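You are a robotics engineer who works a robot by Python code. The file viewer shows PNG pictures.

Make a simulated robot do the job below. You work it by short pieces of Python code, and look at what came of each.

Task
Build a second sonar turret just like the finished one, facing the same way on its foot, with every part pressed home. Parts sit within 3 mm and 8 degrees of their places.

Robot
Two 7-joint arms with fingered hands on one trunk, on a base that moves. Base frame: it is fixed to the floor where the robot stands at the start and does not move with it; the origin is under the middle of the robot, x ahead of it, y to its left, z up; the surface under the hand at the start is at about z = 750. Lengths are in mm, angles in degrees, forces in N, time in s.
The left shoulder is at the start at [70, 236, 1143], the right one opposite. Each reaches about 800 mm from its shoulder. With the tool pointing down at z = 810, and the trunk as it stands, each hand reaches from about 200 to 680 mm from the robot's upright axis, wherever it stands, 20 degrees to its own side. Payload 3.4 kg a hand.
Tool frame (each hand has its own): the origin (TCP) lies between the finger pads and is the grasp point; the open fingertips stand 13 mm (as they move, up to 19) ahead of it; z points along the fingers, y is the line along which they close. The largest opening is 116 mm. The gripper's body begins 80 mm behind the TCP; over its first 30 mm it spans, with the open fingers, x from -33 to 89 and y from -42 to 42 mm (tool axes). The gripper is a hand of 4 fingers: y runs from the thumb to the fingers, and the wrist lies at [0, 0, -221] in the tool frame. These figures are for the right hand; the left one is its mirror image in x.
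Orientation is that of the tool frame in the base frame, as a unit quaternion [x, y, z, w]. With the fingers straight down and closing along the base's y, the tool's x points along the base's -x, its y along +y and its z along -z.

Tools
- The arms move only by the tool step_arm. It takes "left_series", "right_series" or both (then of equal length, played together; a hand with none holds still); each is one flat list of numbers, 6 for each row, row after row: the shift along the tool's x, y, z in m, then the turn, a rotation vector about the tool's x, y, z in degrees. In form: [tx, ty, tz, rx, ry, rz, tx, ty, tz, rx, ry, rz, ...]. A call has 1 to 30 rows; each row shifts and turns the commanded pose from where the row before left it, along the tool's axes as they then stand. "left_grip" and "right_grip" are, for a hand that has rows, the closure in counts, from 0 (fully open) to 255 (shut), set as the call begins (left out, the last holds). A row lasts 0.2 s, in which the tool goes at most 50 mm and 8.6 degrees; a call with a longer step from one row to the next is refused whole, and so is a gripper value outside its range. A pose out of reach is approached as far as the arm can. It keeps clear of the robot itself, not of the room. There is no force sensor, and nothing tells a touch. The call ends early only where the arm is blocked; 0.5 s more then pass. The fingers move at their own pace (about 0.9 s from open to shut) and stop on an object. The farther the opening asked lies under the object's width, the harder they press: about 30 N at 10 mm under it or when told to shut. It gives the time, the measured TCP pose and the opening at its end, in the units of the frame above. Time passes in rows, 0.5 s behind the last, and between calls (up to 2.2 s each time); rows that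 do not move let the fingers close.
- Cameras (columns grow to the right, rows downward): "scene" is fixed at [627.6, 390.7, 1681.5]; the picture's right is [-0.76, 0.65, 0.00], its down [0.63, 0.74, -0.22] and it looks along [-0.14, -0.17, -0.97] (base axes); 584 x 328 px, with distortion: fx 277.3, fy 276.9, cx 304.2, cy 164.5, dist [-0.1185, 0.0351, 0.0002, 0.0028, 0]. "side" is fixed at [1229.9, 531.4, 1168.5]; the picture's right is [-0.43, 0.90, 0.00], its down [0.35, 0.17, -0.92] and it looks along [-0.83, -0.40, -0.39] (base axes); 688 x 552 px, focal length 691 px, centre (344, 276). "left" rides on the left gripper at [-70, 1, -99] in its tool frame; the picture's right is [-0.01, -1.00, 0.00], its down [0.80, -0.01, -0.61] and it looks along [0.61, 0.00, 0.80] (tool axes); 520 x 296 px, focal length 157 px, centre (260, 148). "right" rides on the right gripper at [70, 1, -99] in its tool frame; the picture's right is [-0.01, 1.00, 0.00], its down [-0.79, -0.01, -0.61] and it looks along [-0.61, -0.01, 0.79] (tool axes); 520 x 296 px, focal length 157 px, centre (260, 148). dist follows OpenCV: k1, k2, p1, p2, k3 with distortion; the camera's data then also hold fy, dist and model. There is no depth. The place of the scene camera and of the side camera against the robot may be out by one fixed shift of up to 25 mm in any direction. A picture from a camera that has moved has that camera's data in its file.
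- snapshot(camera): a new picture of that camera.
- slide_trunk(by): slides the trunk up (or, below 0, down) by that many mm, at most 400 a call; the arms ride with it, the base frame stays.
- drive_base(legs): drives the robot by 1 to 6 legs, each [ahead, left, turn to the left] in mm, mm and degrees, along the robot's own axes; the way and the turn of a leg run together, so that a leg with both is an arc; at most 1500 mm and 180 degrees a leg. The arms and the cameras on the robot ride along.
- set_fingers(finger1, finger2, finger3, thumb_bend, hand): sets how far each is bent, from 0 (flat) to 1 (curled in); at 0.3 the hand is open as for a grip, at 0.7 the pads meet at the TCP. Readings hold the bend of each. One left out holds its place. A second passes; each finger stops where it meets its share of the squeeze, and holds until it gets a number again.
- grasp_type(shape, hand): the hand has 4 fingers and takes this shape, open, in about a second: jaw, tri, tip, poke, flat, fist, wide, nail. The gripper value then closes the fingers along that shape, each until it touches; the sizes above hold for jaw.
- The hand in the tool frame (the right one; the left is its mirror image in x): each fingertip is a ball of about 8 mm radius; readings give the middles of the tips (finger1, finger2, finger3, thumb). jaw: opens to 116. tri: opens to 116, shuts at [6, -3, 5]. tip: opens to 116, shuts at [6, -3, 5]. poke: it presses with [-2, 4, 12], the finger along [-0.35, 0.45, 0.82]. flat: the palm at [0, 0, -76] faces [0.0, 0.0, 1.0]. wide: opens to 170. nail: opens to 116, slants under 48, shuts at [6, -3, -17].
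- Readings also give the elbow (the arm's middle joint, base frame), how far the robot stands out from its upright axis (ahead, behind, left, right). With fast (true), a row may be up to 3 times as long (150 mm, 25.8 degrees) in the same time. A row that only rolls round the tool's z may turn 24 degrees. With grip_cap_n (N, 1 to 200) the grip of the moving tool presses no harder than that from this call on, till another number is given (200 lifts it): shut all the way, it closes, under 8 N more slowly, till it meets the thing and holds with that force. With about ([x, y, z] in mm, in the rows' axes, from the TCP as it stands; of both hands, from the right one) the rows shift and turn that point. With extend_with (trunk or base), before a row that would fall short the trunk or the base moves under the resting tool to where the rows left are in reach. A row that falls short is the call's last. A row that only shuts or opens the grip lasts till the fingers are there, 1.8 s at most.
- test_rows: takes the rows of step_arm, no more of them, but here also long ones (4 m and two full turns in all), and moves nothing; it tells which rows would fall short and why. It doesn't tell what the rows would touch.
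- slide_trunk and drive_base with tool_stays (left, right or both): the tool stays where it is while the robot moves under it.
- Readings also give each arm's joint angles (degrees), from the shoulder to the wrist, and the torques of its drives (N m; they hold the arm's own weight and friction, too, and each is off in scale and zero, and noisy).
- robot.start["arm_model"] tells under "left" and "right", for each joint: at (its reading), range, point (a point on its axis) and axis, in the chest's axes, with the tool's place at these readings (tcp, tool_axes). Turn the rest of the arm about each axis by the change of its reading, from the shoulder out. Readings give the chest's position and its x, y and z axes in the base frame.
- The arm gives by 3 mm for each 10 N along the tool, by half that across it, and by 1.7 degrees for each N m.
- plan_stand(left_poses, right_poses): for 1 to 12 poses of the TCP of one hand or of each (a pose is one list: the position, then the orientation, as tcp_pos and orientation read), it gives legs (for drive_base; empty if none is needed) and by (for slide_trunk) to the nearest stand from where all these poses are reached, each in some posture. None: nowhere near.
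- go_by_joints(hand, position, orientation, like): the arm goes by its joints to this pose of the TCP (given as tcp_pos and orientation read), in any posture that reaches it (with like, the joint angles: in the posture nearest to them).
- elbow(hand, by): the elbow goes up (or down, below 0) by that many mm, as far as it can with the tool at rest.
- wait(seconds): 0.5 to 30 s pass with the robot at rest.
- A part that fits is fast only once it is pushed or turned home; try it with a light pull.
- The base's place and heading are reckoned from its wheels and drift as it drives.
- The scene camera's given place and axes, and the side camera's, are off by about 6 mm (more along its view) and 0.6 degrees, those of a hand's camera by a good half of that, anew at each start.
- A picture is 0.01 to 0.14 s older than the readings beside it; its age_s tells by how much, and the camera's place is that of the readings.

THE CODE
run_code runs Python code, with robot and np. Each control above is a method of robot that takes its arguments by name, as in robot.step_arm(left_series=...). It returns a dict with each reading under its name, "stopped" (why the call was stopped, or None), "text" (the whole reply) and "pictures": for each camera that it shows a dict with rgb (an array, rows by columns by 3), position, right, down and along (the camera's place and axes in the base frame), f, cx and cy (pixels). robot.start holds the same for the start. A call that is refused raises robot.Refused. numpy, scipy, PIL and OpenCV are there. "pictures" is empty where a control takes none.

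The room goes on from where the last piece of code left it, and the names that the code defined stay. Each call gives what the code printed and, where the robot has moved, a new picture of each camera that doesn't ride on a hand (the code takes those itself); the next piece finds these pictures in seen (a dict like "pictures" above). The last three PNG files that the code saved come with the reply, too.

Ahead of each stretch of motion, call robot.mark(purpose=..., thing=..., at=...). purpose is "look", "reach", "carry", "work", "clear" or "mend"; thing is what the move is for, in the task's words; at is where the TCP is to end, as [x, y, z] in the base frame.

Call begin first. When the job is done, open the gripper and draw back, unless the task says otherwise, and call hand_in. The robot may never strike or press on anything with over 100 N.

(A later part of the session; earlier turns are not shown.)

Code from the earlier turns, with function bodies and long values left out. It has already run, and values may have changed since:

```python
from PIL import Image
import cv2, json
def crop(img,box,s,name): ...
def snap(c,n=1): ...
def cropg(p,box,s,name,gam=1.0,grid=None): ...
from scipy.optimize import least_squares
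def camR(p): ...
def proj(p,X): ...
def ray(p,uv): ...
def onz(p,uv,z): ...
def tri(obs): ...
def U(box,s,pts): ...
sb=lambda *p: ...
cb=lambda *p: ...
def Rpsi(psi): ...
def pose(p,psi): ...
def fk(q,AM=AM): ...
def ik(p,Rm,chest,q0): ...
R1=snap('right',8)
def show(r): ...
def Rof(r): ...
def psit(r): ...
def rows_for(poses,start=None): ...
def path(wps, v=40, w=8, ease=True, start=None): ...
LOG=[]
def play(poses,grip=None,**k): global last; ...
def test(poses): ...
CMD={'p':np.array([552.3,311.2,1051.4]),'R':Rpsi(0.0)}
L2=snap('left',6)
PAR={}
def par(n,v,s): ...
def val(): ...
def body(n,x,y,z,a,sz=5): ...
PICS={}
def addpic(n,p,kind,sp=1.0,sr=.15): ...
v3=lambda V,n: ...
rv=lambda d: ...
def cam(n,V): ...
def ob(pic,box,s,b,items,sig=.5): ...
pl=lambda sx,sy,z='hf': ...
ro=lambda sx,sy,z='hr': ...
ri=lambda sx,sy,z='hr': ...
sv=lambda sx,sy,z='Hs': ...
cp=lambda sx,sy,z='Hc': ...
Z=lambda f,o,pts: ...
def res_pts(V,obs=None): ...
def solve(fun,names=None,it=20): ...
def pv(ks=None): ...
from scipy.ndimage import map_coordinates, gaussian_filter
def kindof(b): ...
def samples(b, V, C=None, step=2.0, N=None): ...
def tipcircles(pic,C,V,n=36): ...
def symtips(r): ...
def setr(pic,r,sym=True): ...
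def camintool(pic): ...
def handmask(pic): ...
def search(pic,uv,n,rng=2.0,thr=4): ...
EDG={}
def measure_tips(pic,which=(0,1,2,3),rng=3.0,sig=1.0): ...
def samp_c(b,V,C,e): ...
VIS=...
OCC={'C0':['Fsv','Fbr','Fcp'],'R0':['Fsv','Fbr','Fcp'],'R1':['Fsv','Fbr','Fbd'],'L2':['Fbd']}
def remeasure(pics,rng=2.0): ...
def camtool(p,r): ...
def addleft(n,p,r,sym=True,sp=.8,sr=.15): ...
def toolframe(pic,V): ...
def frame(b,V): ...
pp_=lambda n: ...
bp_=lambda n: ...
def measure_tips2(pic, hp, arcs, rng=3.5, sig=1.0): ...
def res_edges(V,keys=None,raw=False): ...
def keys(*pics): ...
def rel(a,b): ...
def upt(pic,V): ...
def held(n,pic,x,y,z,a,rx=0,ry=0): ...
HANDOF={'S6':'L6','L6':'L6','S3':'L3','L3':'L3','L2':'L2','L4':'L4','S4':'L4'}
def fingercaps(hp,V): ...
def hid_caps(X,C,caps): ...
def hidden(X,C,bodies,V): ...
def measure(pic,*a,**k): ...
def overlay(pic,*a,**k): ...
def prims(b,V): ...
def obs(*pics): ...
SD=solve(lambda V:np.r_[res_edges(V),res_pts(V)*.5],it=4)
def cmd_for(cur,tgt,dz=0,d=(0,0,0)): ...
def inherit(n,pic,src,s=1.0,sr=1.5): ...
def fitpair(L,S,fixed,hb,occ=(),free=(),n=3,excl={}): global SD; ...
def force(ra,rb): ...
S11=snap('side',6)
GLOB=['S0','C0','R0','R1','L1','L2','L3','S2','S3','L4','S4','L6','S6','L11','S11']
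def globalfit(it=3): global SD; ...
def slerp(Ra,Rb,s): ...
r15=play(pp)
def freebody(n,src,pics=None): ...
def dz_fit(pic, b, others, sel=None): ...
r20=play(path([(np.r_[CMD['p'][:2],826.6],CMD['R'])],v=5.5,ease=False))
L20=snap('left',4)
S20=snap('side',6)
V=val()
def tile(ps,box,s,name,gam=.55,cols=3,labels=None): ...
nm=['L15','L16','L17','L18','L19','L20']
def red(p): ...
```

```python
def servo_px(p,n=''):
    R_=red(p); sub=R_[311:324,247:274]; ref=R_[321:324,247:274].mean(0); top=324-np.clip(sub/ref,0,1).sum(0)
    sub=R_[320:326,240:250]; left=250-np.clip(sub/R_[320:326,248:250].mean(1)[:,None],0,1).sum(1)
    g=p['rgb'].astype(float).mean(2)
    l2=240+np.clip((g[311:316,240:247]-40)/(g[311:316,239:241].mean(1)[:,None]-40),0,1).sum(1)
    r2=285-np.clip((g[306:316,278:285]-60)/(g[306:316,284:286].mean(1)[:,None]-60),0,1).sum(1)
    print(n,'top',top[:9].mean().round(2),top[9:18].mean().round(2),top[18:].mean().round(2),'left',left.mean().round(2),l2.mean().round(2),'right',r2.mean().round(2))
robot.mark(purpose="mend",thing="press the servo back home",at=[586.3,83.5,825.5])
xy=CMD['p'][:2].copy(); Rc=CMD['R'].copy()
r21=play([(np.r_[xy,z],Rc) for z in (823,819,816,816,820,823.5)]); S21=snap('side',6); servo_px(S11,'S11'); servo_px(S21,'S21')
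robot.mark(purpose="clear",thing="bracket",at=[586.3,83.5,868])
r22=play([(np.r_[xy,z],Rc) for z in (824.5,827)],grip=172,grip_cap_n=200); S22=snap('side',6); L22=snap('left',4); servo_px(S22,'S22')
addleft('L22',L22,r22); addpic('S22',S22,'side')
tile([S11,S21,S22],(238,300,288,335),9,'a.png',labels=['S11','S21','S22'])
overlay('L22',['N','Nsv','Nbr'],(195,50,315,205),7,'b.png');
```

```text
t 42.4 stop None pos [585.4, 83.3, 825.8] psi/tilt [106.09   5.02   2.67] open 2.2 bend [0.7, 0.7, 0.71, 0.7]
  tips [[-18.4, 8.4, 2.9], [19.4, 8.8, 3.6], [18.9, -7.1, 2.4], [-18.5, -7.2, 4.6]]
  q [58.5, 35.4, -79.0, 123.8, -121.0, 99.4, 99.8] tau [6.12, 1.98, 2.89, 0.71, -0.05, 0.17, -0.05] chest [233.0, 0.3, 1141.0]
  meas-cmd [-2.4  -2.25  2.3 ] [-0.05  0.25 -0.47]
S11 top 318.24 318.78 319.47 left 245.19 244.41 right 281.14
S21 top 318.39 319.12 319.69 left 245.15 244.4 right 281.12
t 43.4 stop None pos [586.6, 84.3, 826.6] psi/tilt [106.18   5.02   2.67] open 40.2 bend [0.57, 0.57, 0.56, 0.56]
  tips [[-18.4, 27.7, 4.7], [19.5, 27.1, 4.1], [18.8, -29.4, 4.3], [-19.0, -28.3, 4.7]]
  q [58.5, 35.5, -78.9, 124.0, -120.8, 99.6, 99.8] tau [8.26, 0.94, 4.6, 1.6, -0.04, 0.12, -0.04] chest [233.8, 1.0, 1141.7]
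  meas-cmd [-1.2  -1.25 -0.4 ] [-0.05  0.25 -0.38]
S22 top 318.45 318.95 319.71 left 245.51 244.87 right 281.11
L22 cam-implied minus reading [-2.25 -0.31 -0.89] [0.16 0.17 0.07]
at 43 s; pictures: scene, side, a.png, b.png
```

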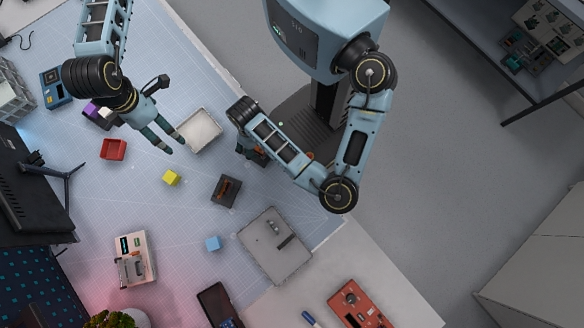

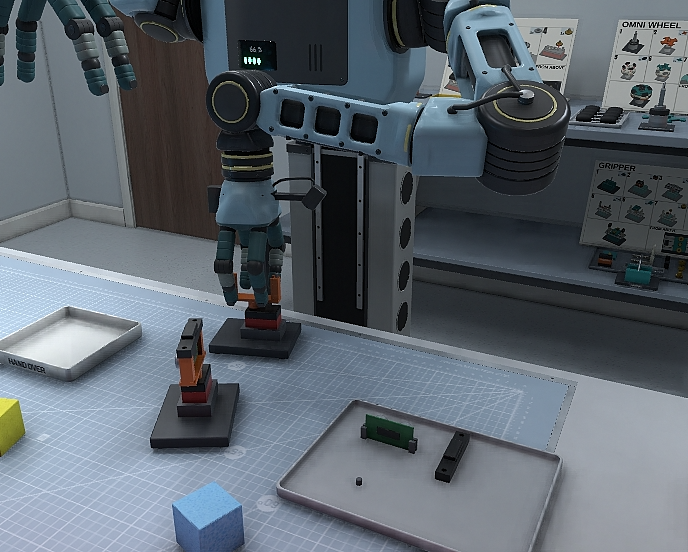

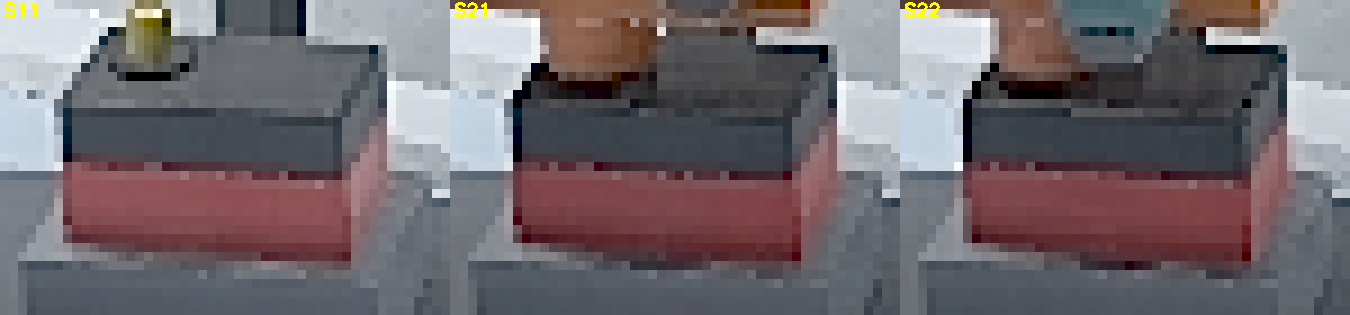

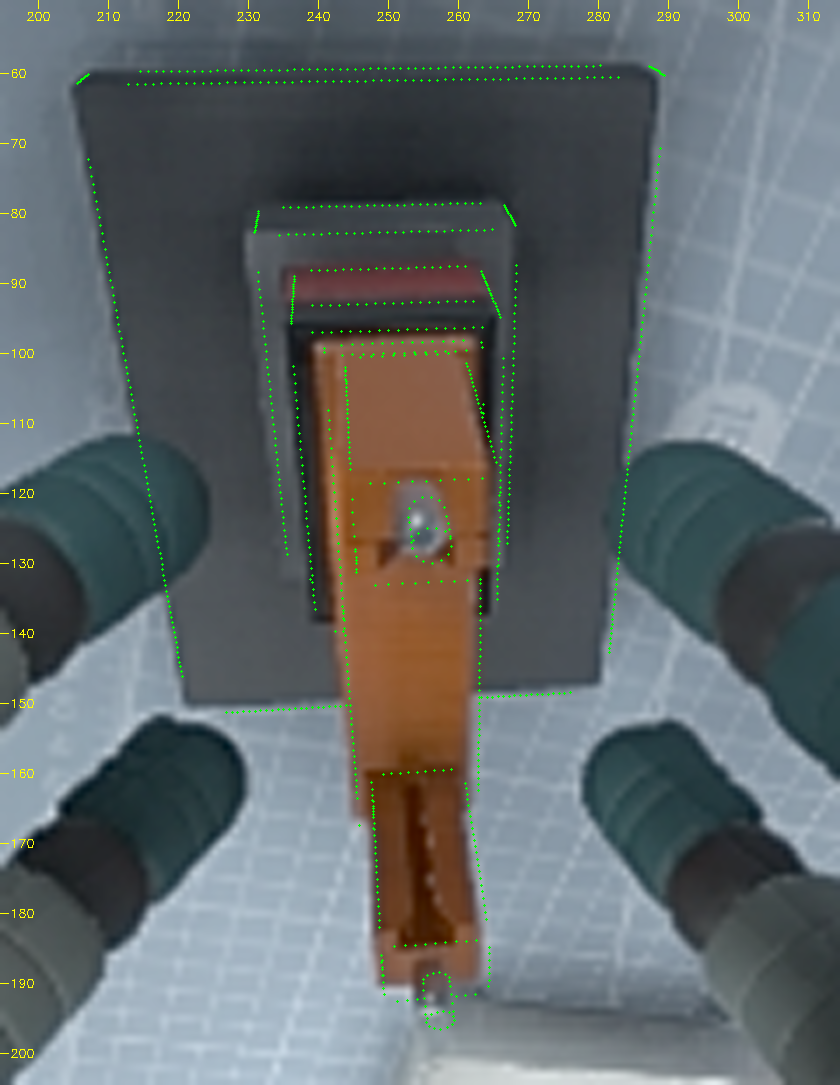

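```python
V=val(); Rs,ts=frame('Nsv',V); OFN=np.array([1.2,1.8,-0.8])
g=ts+Rs@[-.3,0,30.6]+OFN; Rg=Rpsi(107.2); print(g)
robot.mark(purpose="mend",thing="grip the servo to lock it again",at=[float(x) for x in g-OFN])
r23=play(path([(g+[0,0,16],Rg),(g,Rg)],v=[10,8]))
L23=snap('left',4); S23=snap('side',6); addleft('L23',L23,r23); addpic('S23',S23,'side'); servo_px(S23)
HANDOF['L23']='L23'; VIS['L23']=['N','Nsv','Nbr']
for i in range(2): remeasure(['L23'],3-i); solve(lambda V:res_edges(V,keys('L23')),pp_('L23'),6)
V=val(); print(rel(upt('L23',V),frame('Nsv',V)))
overlay('L23',['N','Nsv','Nbr'],(190,70,320,250),6,'a.png');cropg(S23,(215,250,310,345),10,'b.png',.6);
```

```text
[584.84  96.91 795.07]
t 45.0 stop None pos [583.4, 93.8, 794.5] psi/tilt [106.93  -0.16  -0.02] open 38.6 bend [0.57, 0.57, 0.57, 0.57]
  tips [[-18.3, 26.7, 5.8], [18.8, 26.8, 3.8], [19.2, -26.4, 5.4], [-19.6, -26.9, 5.2]]
  q [54.7, 39.1, -78.7, 120.6, -119.2, 93.4, 95.0] tau [7.48, 0.56, 4.36, 1.55, -0.07, -0.04, -0.05] chest [233.9, 1.1, 1141.8]
  meas-cmd [-1.44 -3.11 -0.57] [-0.02  0.16 -0.27]
L23 cam-implied minus reading [-1.15  1.13  0.38] [ 0.14  0.06 -0.04]
 top 317.96 318.98 311.96 left 242.2 243.97 right 280.22
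(array([  0.63,   0.15, -30.21]), array([ 0.1 , -0.31, -0.15]))
at 45 s; pictures: scene, side, a.png, b.png
```

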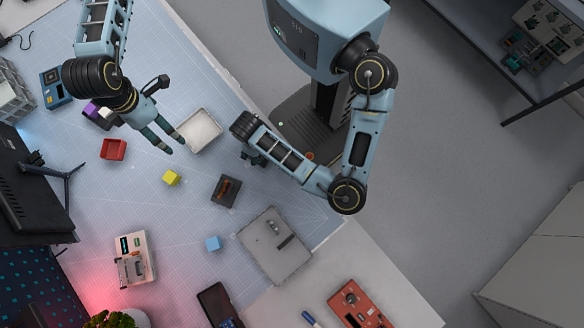

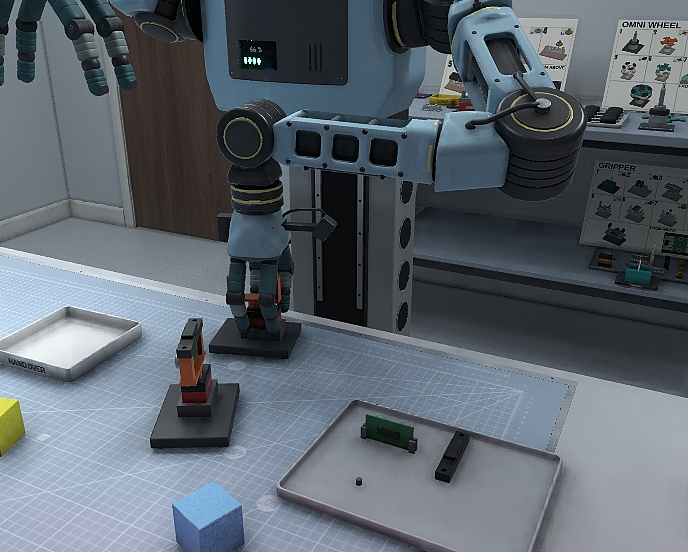

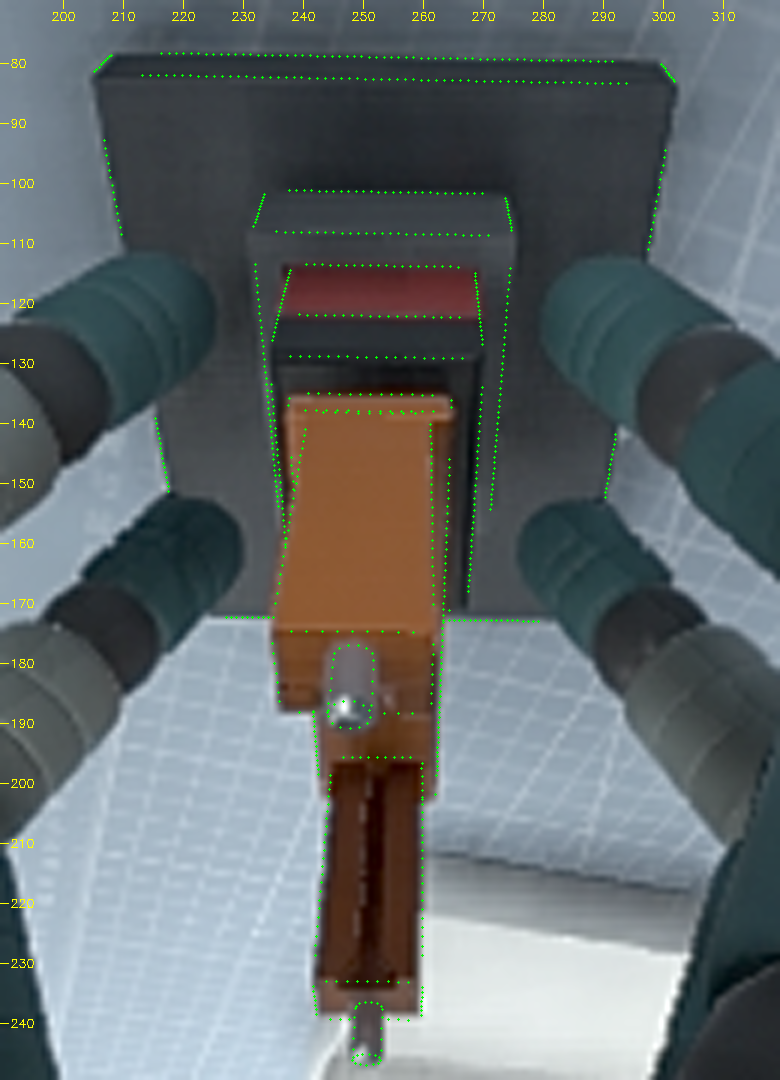

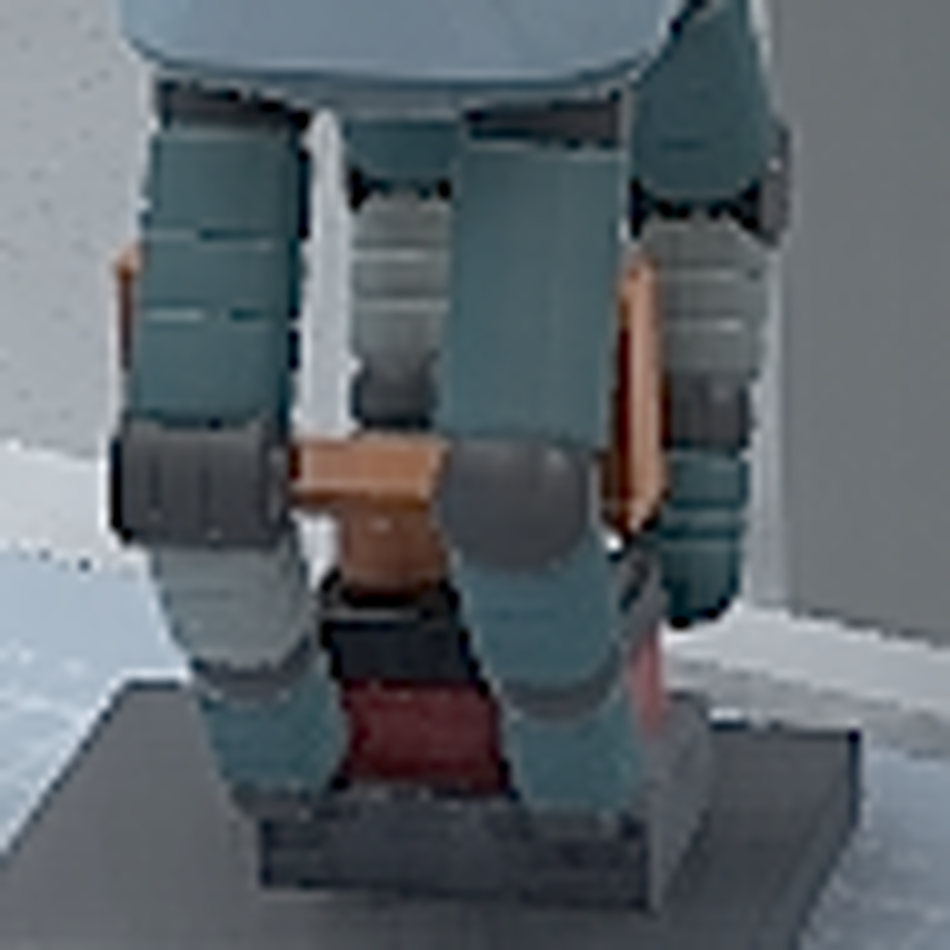

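```python
robot.mark(purpose="mend",thing="press the servo home",at=[583.6,95.1,795.3])
pz=CMD['p'].copy(); Rc=CMD['R'].copy()
r24=play([(pz,Rc)],grip=255,grip_cap_n=24); L24=snap('left',3); S24=snap('side',4)
r25=play([(pz+[0,0,d],Rc) for d in(-3,-6,-9)]); L25=snap('left',3); S25=snap('side',4); print(force(r23,r24),force(r23,r25))
tile([L23,L24,L25],(215,95,290,255),5,'a.png',.8,labels=['23','24','25']); tile([S23,S24,S25],(238,285,288,335),9,'b.png')
```

```text
t 46.4 stop None pos [583.6, 94.0, 794.0] psi/tilt [106.93  -0.16  -0.02] open 20.5 bend [0.63, 0.63, 0.65, 0.63]
  tips [[-20.2, 18.1, 4.3], [18.6, 18.0, 3.5], [18.9, -16.4, 3.4], [-19.7, -16.2, 2.8]]
  q [54.7, 39.1, -78.7, 120.6, -119.3, 93.4, 95.0] tau [7.83, 0.66, 4.48, 1.93, 0.17, 0.07, -0.05] chest [234.1, 1.2, 1141.8]
  meas-cmd [-1.24 -2.91 -1.07] [-0.02  0.16 -0.27]
t 47.3 stop None pos [583.6, 94.9, 793.4] psi/tilt [106.83   0.09  -0.07] open 21.1 bend [0.64, 0.64, 0.65, 0.63]
  tips [[-19.2, 16.8, 3.8], [19.2, 16.9, 4.0], [18.9, -16.4, 3.4], [-19.7, -16.2, 2.8]]
  q [54.5, 39.1, -78.8, 120.3, -119.6, 93.0, 94.7] tau [2.7, 1.25, -0.16, -0.01, 0.41, -0.23, -0.12] chest [232.5, 1.0, 1141.9]
  meas-cmd [-1.24 -2.01  7.33] [-0.07 -0.09 -0.37]
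[ 0.87 -1.02 -2.04  0.17 -0.07  0.  ] [ 2.09  0.26 14.99  0.22  0.06  0.07]
at 47 s; pictures: scene, side, a.png, b.png
```

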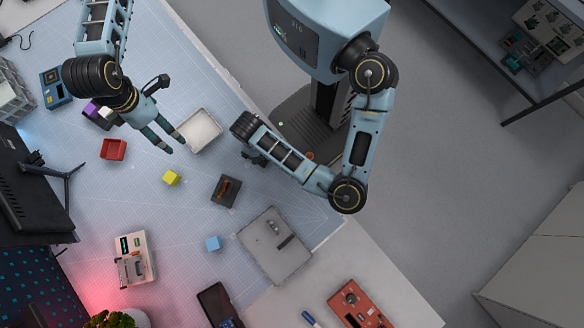

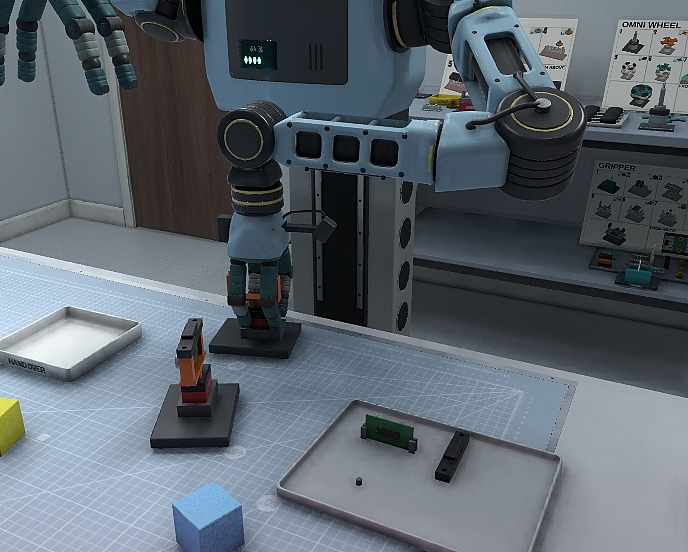

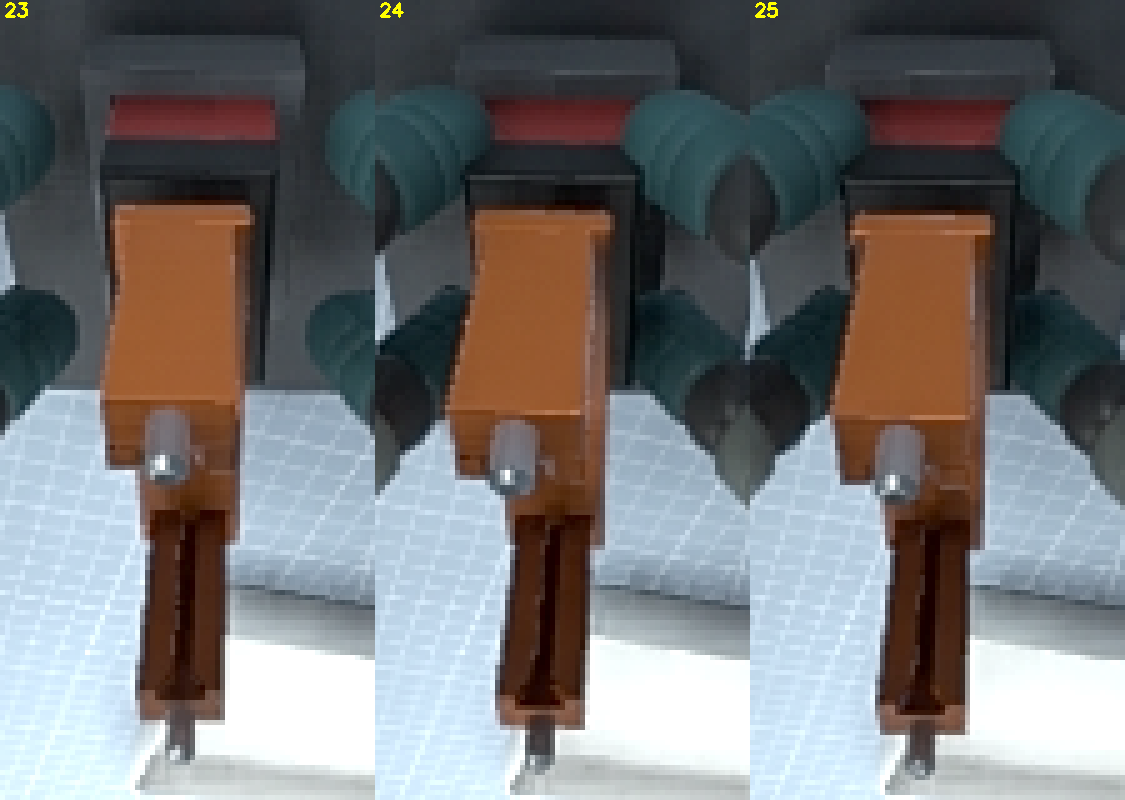

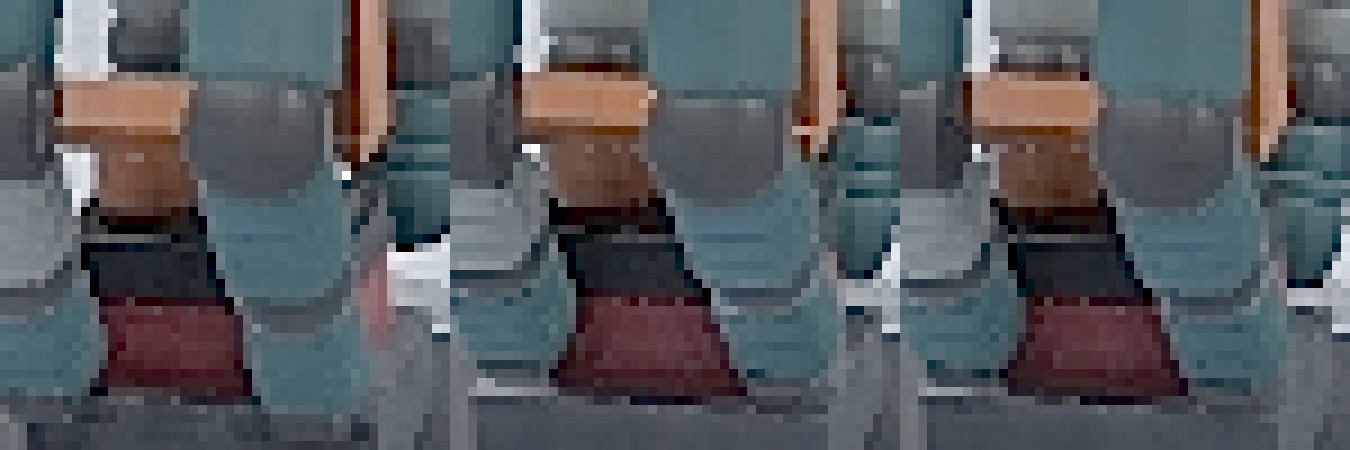

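```python
robot.mark(purpose="mend",thing="lift the servo out to seat it anew",at=[583.6,95.1,814])
r26=play([(pz+[0,0,d],Rc) for d in(-4,0,3,8,14,19)]); print(force(r23,r26))
L26=snap('left',6); S26=snap('side',6); addleft('L26',L26,r26,False); addpic('S26',S26,'side')
_frame3=frame
def frame(b,V):
    if b[0]=='u':   # a bracket that sits on the held servo of the same number
        R,t=frame('h'+b[1:-2]+'sv',V); return R@rv([0,0,V['ua']]),t+R@[V['osh'],0,V['zbr']+V['uz']]
    return _frame3(b,V)
par('ua',0.2,1.5); par('uz',-.3,.5)
held('h26sv','L26',.5,.3,-29.8,0,1.6,0.3)
def fitstack(L,S,n):
    HANDOF[L]=L;HANDOF[S]=L; hb=['h%ssv'%n,'u%sbr'%n]; VIS[L]=['N']+hb; VIS[S]=hb; OCC[S]=['N']; names=pp_(L)+bp_(hb[0])+['ua','uz']
    for i in range(3):
        remeasure([L,S],3.0 if i==0 else 2.0); SD.update(solve(lambda V:res_edges(V,keys(L,S)),names,6))
    pv(names); V=val(); print('tool',toolframe(L,V)[1],'cmd',CMD['p'],'servo rel. seat',rel(frame('Nsv',V),frame(hb[0],V)))
    overlay(L,['N']+hb,(195,65,315,255),5.5,'a.png');overlay(S,['N']+hb,(215,250,305,345),11,'b.png')
fitstack('L26','S26',26)
```

```text
t 48.9 stop None pos [583.9, 94.9, 812.9] psi/tilt [106.99  -0.28   0.2 ] open 21.1 bend [0.64, 0.64, 0.65, 0.63]
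  tips [[-19.2, 16.8, 3.8], [19.2, 16.9, 4.0], [18.9, -16.4, 3.4], [-19.7, -16.2, 2.8]]
  q [56.1, 39.3, -77.0, 122.3, -116.9, 95.8, 95.8] tau [10.13, -0.32, 6.68, 2.35, 0.11, 0.07, -0.05] chest [234.9, 0.6, 1141.4]
  meas-cmd [-0.94 -2.01 -1.17] [ 0.2   0.28 -0.21]
[-1.9   1.56 -9.11 -0.41 -0.62 -0.  ]
L26 cam-implied minus reading [-1.41  0.62  1.16] [ 0.07 -0.2  -0.03]
L26tx -1.5±0.4; L26ty 0.0±0.3; L26tz 0.3±0.2; L26rx 0.2±0.1; L26ry 0.3±0.1; L26rz 0.0±0.1; h26svx 1.1±0.2; h26svy -0.4±0.1; h26svz -29.1±0.2; h26sva 0.7±0.4; h26svrx 1.0±0.1; h26svry -0.0±0.1; ua -0.4±0.4; uz -0.4±0.2
tool [581.14  95.61 813.4 ] cmd [584.84  96.91 814.07] servo rel. seat (array([-0.71, -2.85, 19.03]), array([0.61, 0.56, 0.83]))
at 49 s; pictures: scene, side, a.png, b.png
```

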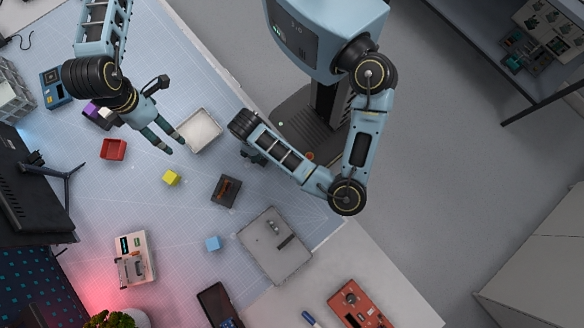

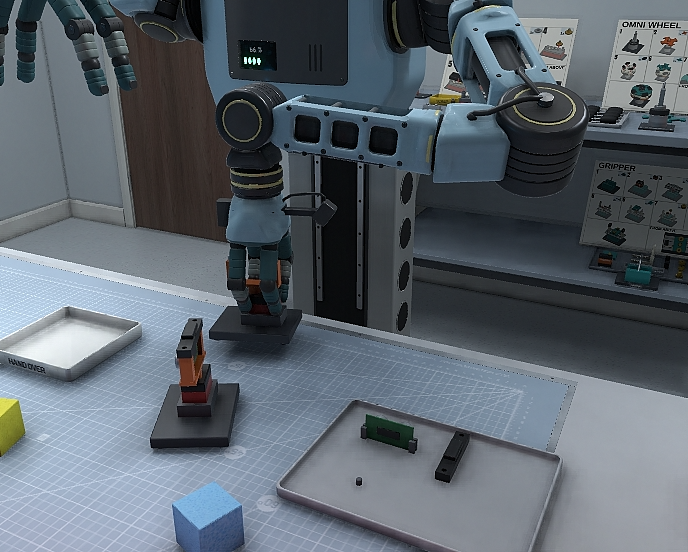

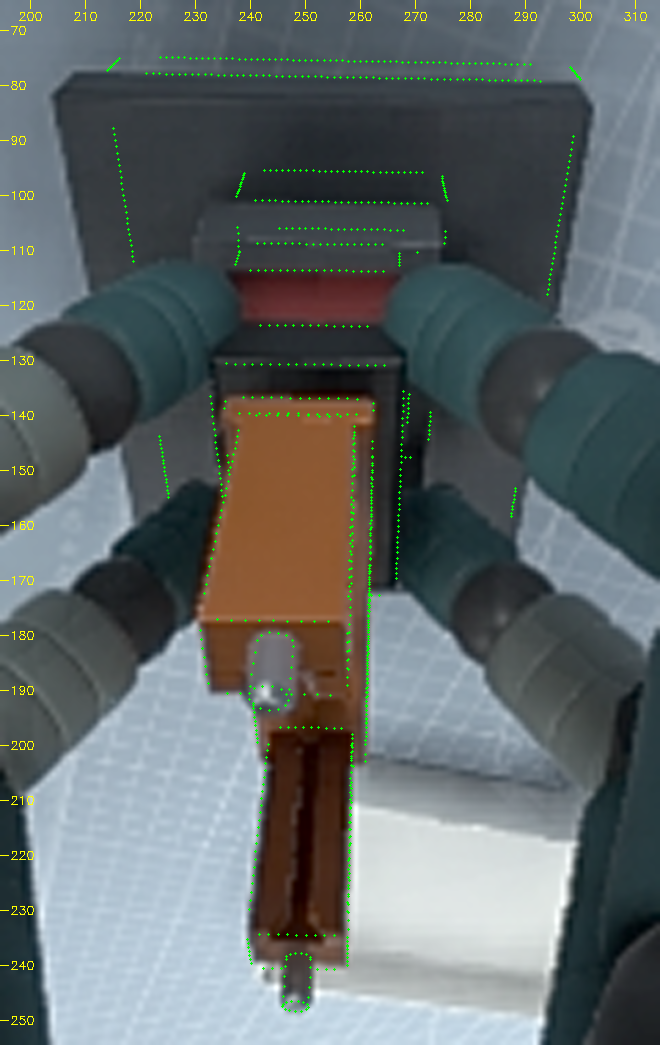

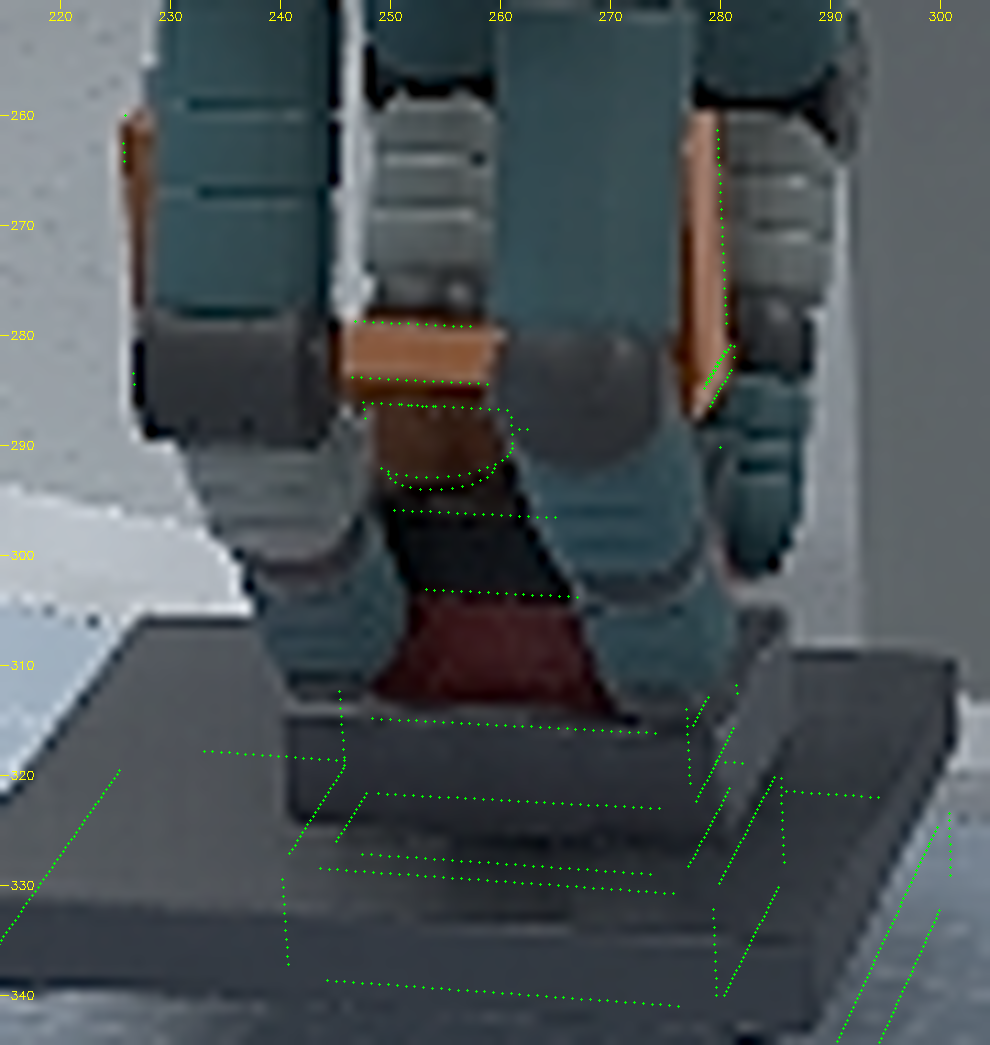

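```python
_kindof=kindof
def kindof(b): return 'ft' if b.endswith('ft') else _kindof(b)
for k in pp_('L26'): PAR[k][0]=0
held('h26ft','L26',10.5,0,-44,0,0,1.5)
hb=['h26ft','h26sv','u26br']; VIS['L26']=hb; VIS['S26']=hb; OCC['S26']=[]
for k in keys('L26','S26'): del EDG[k]
for k,v in zip(bp_('h26sv'),(.5,.3,-29.8,0,1.4,0.3)): PAR[k][0]=v
for i in range(4):
    remeasure(['L26','S26'],3.0 if i<2 else 2.0); SD.update(solve(lambda V:res_edges(V,keys('L26','S26')),pp_('L26')+bp_('h26sv')+bp_('h26ft')+['ua','uz'],6))
pv(pp_('L26')+bp_('h26sv')+bp_('h26ft')+['ua','uz']); V=val()
Rf,tf=frame('h26ft',V); print('servo in foot',rel((Rf,tf+Rf@[-V['ox'],0,V['zsv']]),frame('h26sv',V))); print('foot vs its place',rel(frame('N',V),(Rf,tf)))
overlay('L26',hb,(195,65,315,255),5.5,'a.png');overlay('S26',hb,(200,250,310,360),10,'b.png');
```

```text
L26tx -0.4±0.6; L26ty 0.6±0.4; L26tz 0.2±0.4; L26rx 0.0±0.1; L26ry -0.1±0.1; L26rz -0.1±0.1; h26svx 0.9±0.2; h26svy -0.2±0.1; h26svz -29.2±0.2; h26sva -1.0±0.5; h26svrx 0.9±0.1; h26svry 0.0±0.1; h26ftx 9.8±0.1; h26fty 0.1±0.1; h26ftz -43.6±0.2; h26fta -0.0±0.1; h26ftrx 0.8±0.2; h26ftry 0.8±0.2; ua 1.2±0.5; uz -0.2±0.2
servo in foot (array([ 0.9 , -0.08,  0.05]), array([ 0.11, -0.79, -0.93]))
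foot vs its place (array([-1.64, -0.39, 19.01]), array([ 0.81,  1.07, -0.02]))
at 49 s; pictures: a.png, b.png
```

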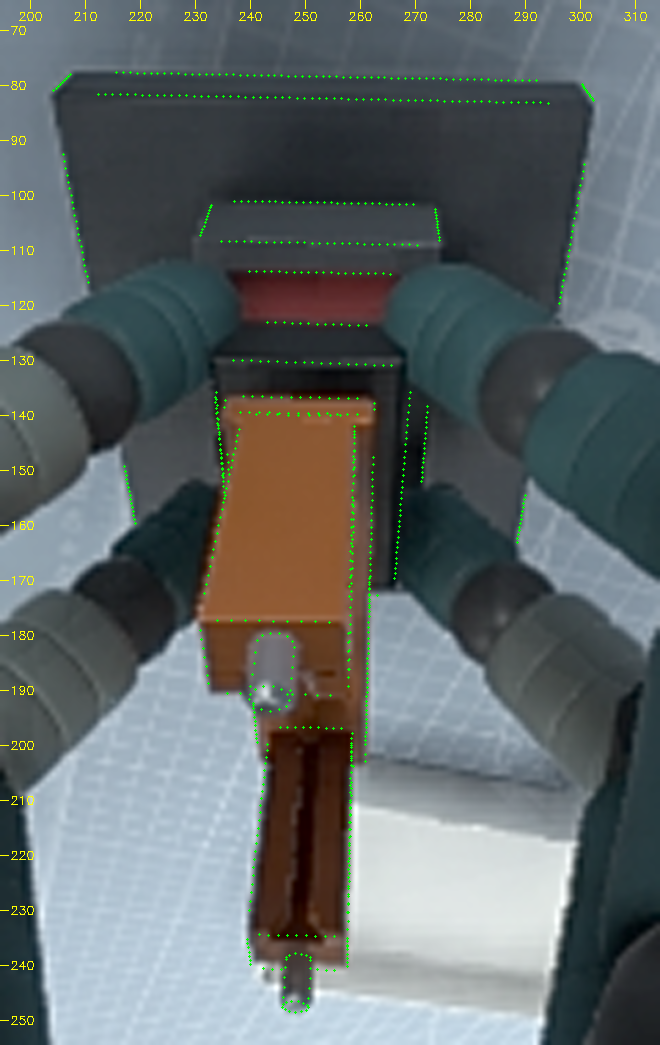

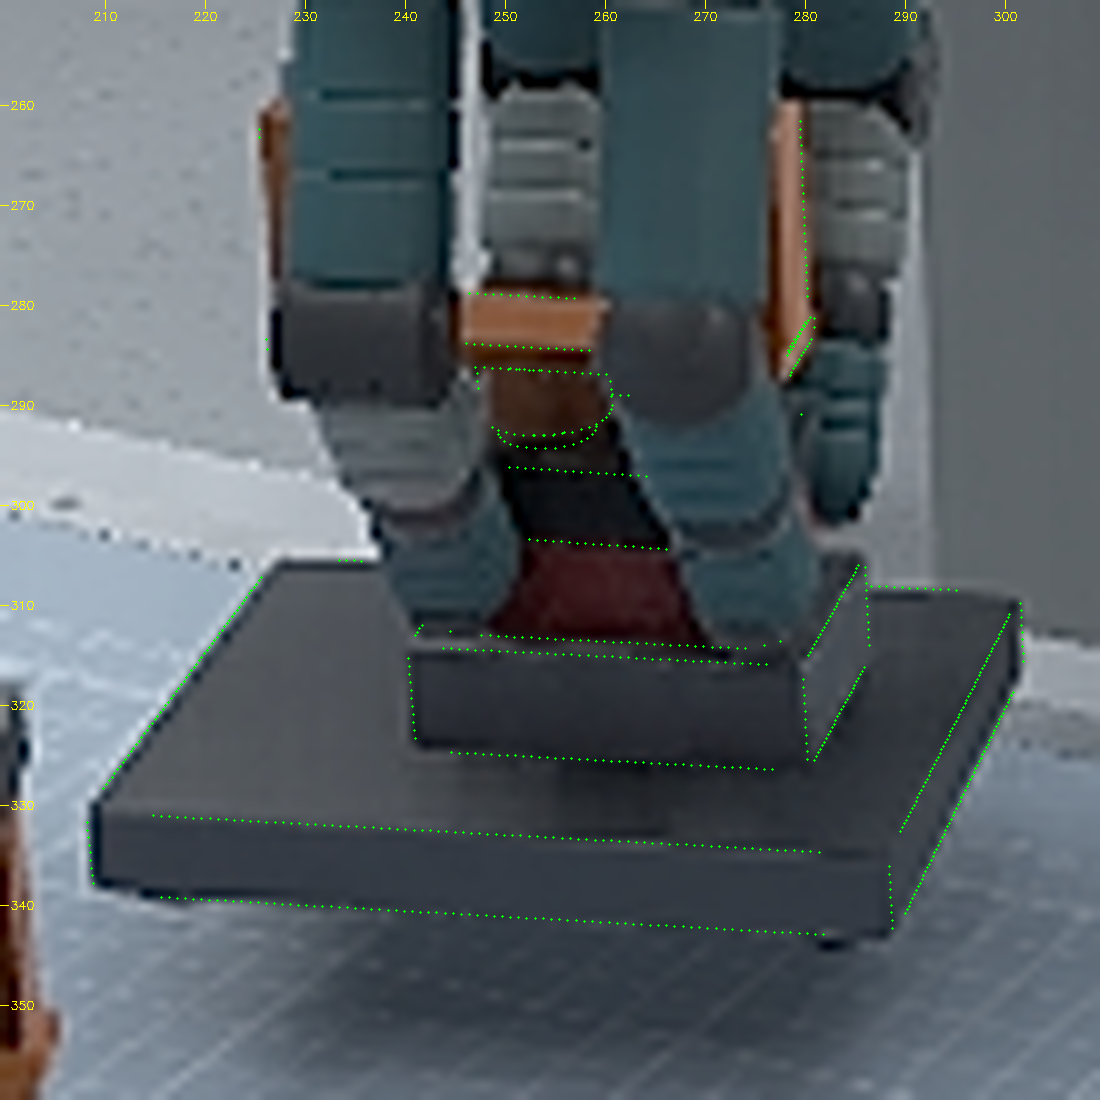

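```python
robot.mark(purpose="mend",thing="set the foot back down",at=[583.6,95.1,795])
r27=play([(pz+[0,0,d],Rc) for d in(14,8,3,0,-4,-8,-8,-4,-1.5)]); print(force(r23,r27))
robot.mark(purpose="clear",thing="servo",at=[584,95,872])
r28=play([(pz+[0,0,-1],Rc),(pz+[0,0,-1],Rc)],grip=165,grip_cap_n=200)
r29=play(path([(pz+[0,0,80],Rc)],v=26))
L29=snap('left',6); S29=snap('side',8); addleft('L29',L29,r29); addpic('S29',S29,'side'); servo_px(S11,'S11'); servo_px(S22,'S22'); servo_px(S29,'S29')
tile([S11,S22,S29],(205,300,305,362),6,'a.png',cols=2,labels=['S11','S22','S29'])
overlay('S29',['N','Nsv','Nbr'],(200,260,310,365),10,'b.png');
```

```text
t 51.0 stop None pos [584.0, 95.5, 795.2] psi/tilt [107.09  -0.14  -0.18] open 21.1 bend [0.64, 0.64, 0.65, 0.63]
  tips [[-19.2, 16.8, 3.8], [19.2, 16.9, 4.0], [18.9, -16.4, 3.4], [-19.7, -16.2, 2.8]]
  q [54.4, 39.2, -78.4, 120.6, -119.2, 93.4, 94.8] tau [9.38, -0.89, 5.88, 2.69, 0.2, -0.39, 0.0] chest [235.0, 2.7, 1142.1]
  meas-cmd [-0.84 -1.41  1.63] [-0.18  0.14 -0.11]
[-0.52  2.82 -6.34 -0.23 -0.3  -0.05]
t 52.3 stop None pos [582.9, 94.2, 793.9] psi/tilt [106.99  -0.04  -0.25] open 41.1 bend [0.56, 0.56, 0.56, 0.56]
  tips [[-18.7, 28.8, 3.6], [19.1, 29.0, 3.5], [18.9, -29.2, 4.5], [-18.7, -29.1, 6.1]]
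  q [54.3, 39.0, -78.5, 120.5, -119.5, 93.3, 94.9] tau [7.92, 1.23, 4.45, 1.69, 0.02, 0.04, -0.06] chest [233.7, 1.0, 1142.2]
  meas-cmd [-1.94 -2.71 -0.17] [-0.25  0.04 -0.21]
t 53.9 stop None pos [583.4, 94.8, 875.2] psi/tilt [106.99  -0.04  -0.25] open 41.1 bend [0.56, 0.56, 0.56, 0.56]
  tips [[-18.7, 28.8, 3.6], [19.1, 29.0, 3.5], [18.9, -29.2, 4.5], [-18.7, -29.1, 6.1]]
  q [61.0, 38.6, -70.8, 125.7, -108.4, 102.7, 98.3] tau [8.46, 0.33, 4.78, 0.96, 0.11, 0.13, -0.04] chest [233.7, 1.1, 1142.2]
  meas-cmd [-1.44 -2.11  0.13] [-0.25  0.04 -0.21]
L29 cam-implied minus reading [-1.2  -0.46 -0.75] [ 0.18  0.05 -0.  ]
S11 top 318.24 318.78 319.47 left 245.19 244.41 right 281.14
S22 top 318.45 318.95 319.71 left 245.51 244.87 right 281.11
S29 top 318.03 318.73 319.32 left 245.74 244.95 right 281.13
at 54 s; pictures: scene, side, a.png, b.png
```

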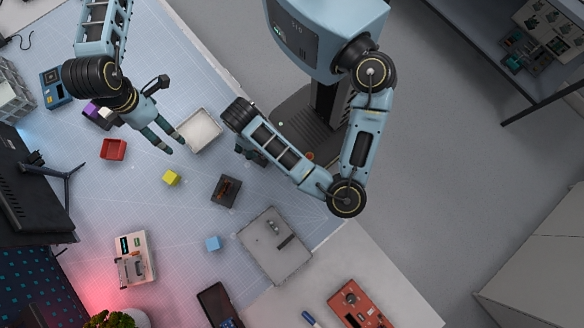

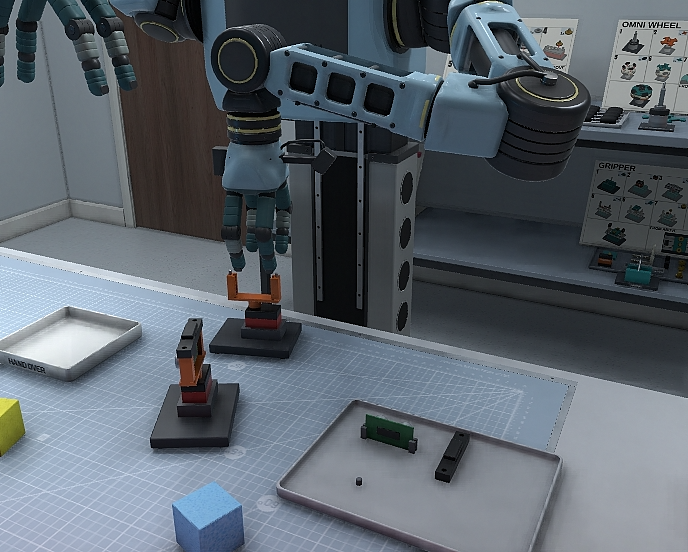

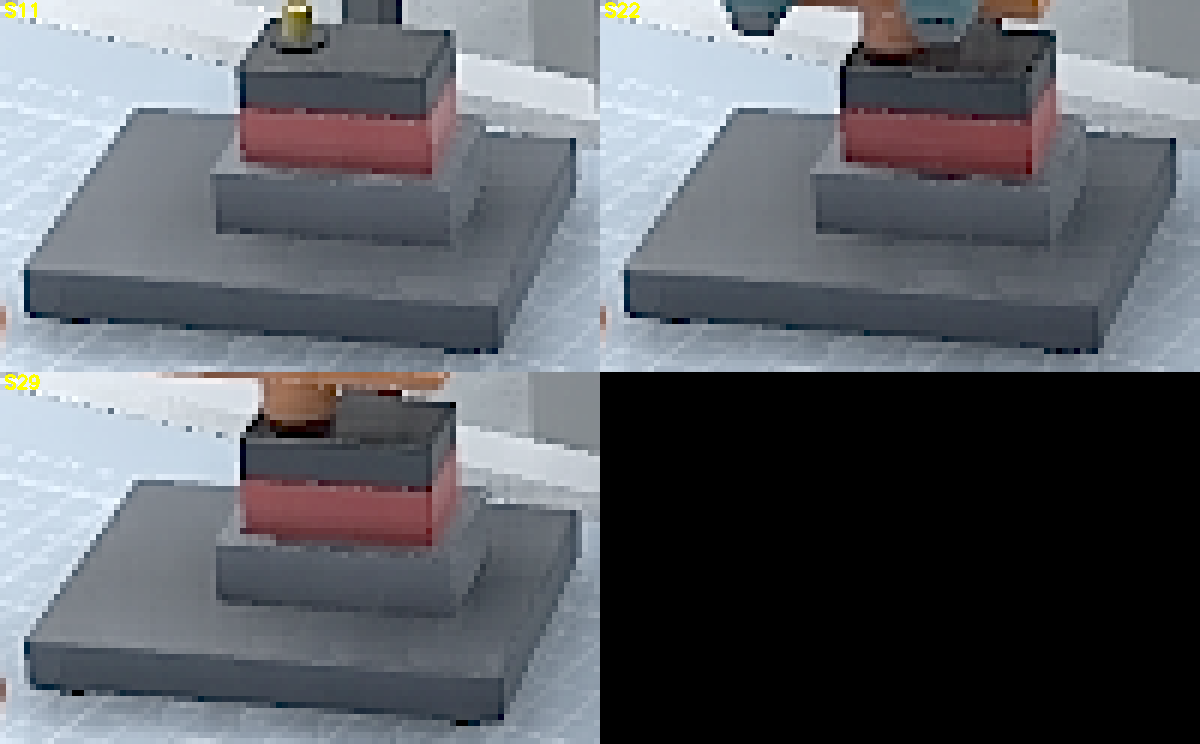

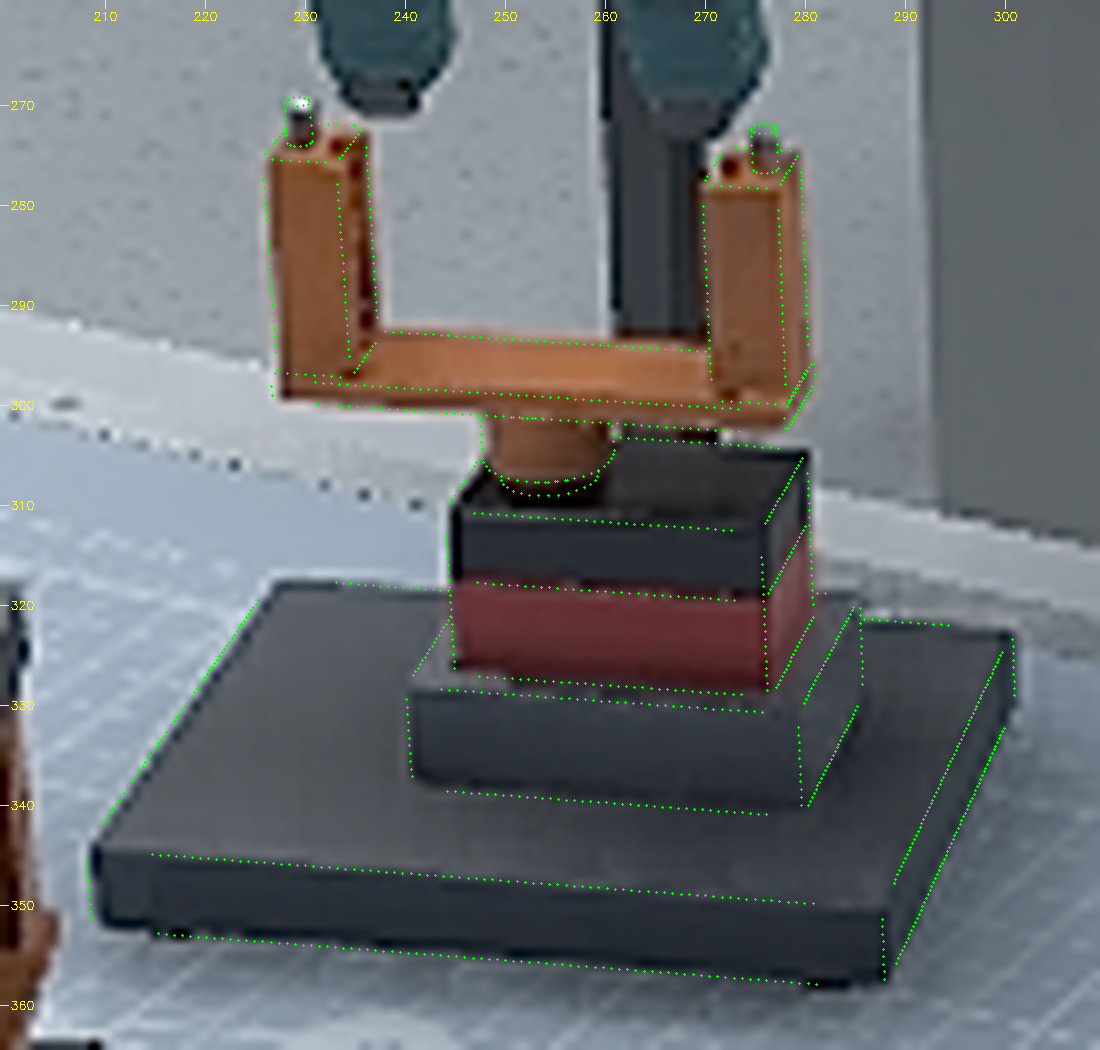

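```python
def shift_px(pa,pb,box,chan=None):
    x0,y0,x1,y1=box; f=lambda p:cv2.GaussianBlur((red(p)*100 if chan=='red' else np.log(p['rgb'].astype(float).mean(2)+10)*100).astype(np.float32),(0,0),.8)
    A,B=f(pa),f(pb); yy,xx=np.mgrid[y0:y1,x0:x1].astype(float); a=A[y0:y1,x0:x1]
    o=least_squares(lambda d:(d[2]*map_coordinates(B,[yy+d[1],xx+d[0]],order=3)+d[3]-a).ravel(),[0,0,1,0],loss='soft_l1',f_scale=5); return o.x[:2]
for n,S in(('S22',S22),('S29',S29)):
    print(n,'foot L',shift_px(S11,S,(204,314,232,356)),'foot R',shift_px(S11,S,(280,324,305,361)),'rim',shift_px(S11,S,(236,330,284,344)),'servo',shift_px(S11,S,(241,313,284,326),'red'))
# the foot has a new place from here on
GLOB0=list(GLOB); NOLD={k:PAR[k][0] for k in bp_('N')}
HANDOF['L29']='L29';HANDOF['S29']='L29'; VIS['L29']=['N','Nsv','Nbr']; VIS['S29']=['N','Nsv','Nbr']; PAR['Nba'][2]=2
for i in range(3): remeasure(['L29','S29'],3.0 if i<1 else 2.0); SD.update(solve(lambda V:res_edges(V,keys('L29','S29')),pp_('L29')+['Nx','Ny','Na','Nba'],6))
pv(pp_('L29')+['Nx','Ny','Na','Nba']); print(NOLD); print(dz_fit('S29','Nsv',['Nbr']),dz_fit('S29','Nbr',['Nsv']))
overlay('L29',['N','Nsv','Nbr'],(205,45,305,160),9,'a.png');
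cropg(L2,(240,108,266,152),24,'b.png',.8,10); cropg(R1,(385,35,428,58),26,'c.png',.8,10);
```

```text
S22 foot L [ 0.   -0.02] foot R [ 0. -0.] rim [0. 0.] servo [0.36 0.3 ]
S29 foot L [ 0.01 -0.07] foot R [0.07 0.02] rim [ 0. -0.] servo [ 0.43 -0.07]
L29tx 0.9±0.3; L29ty 0.4±0.3; L29tz -0.3±0.3; L29rx -0.0±0.1; L29ry 0.1±0.1; L29rz -0.0±0.1; Nx 586.1±0.1; Ny 85.4±0.1; Na -73.1±0.2; Nba 0.4±0.2
{'Nx': np.float64(586.6479923877584), 'Ny': np.float64(85.21577982657388), 'Nz': 0.0, 'Na': np.float64(-73.11371658791852), 'Nrx': 0.0, 'Nry': 0.0}
(np.float64(0.35), np.float64(0.15)) (np.float64(0.01), np.float64(0.11))
at 54 s; pictures: a.png, b.png, c.png
```

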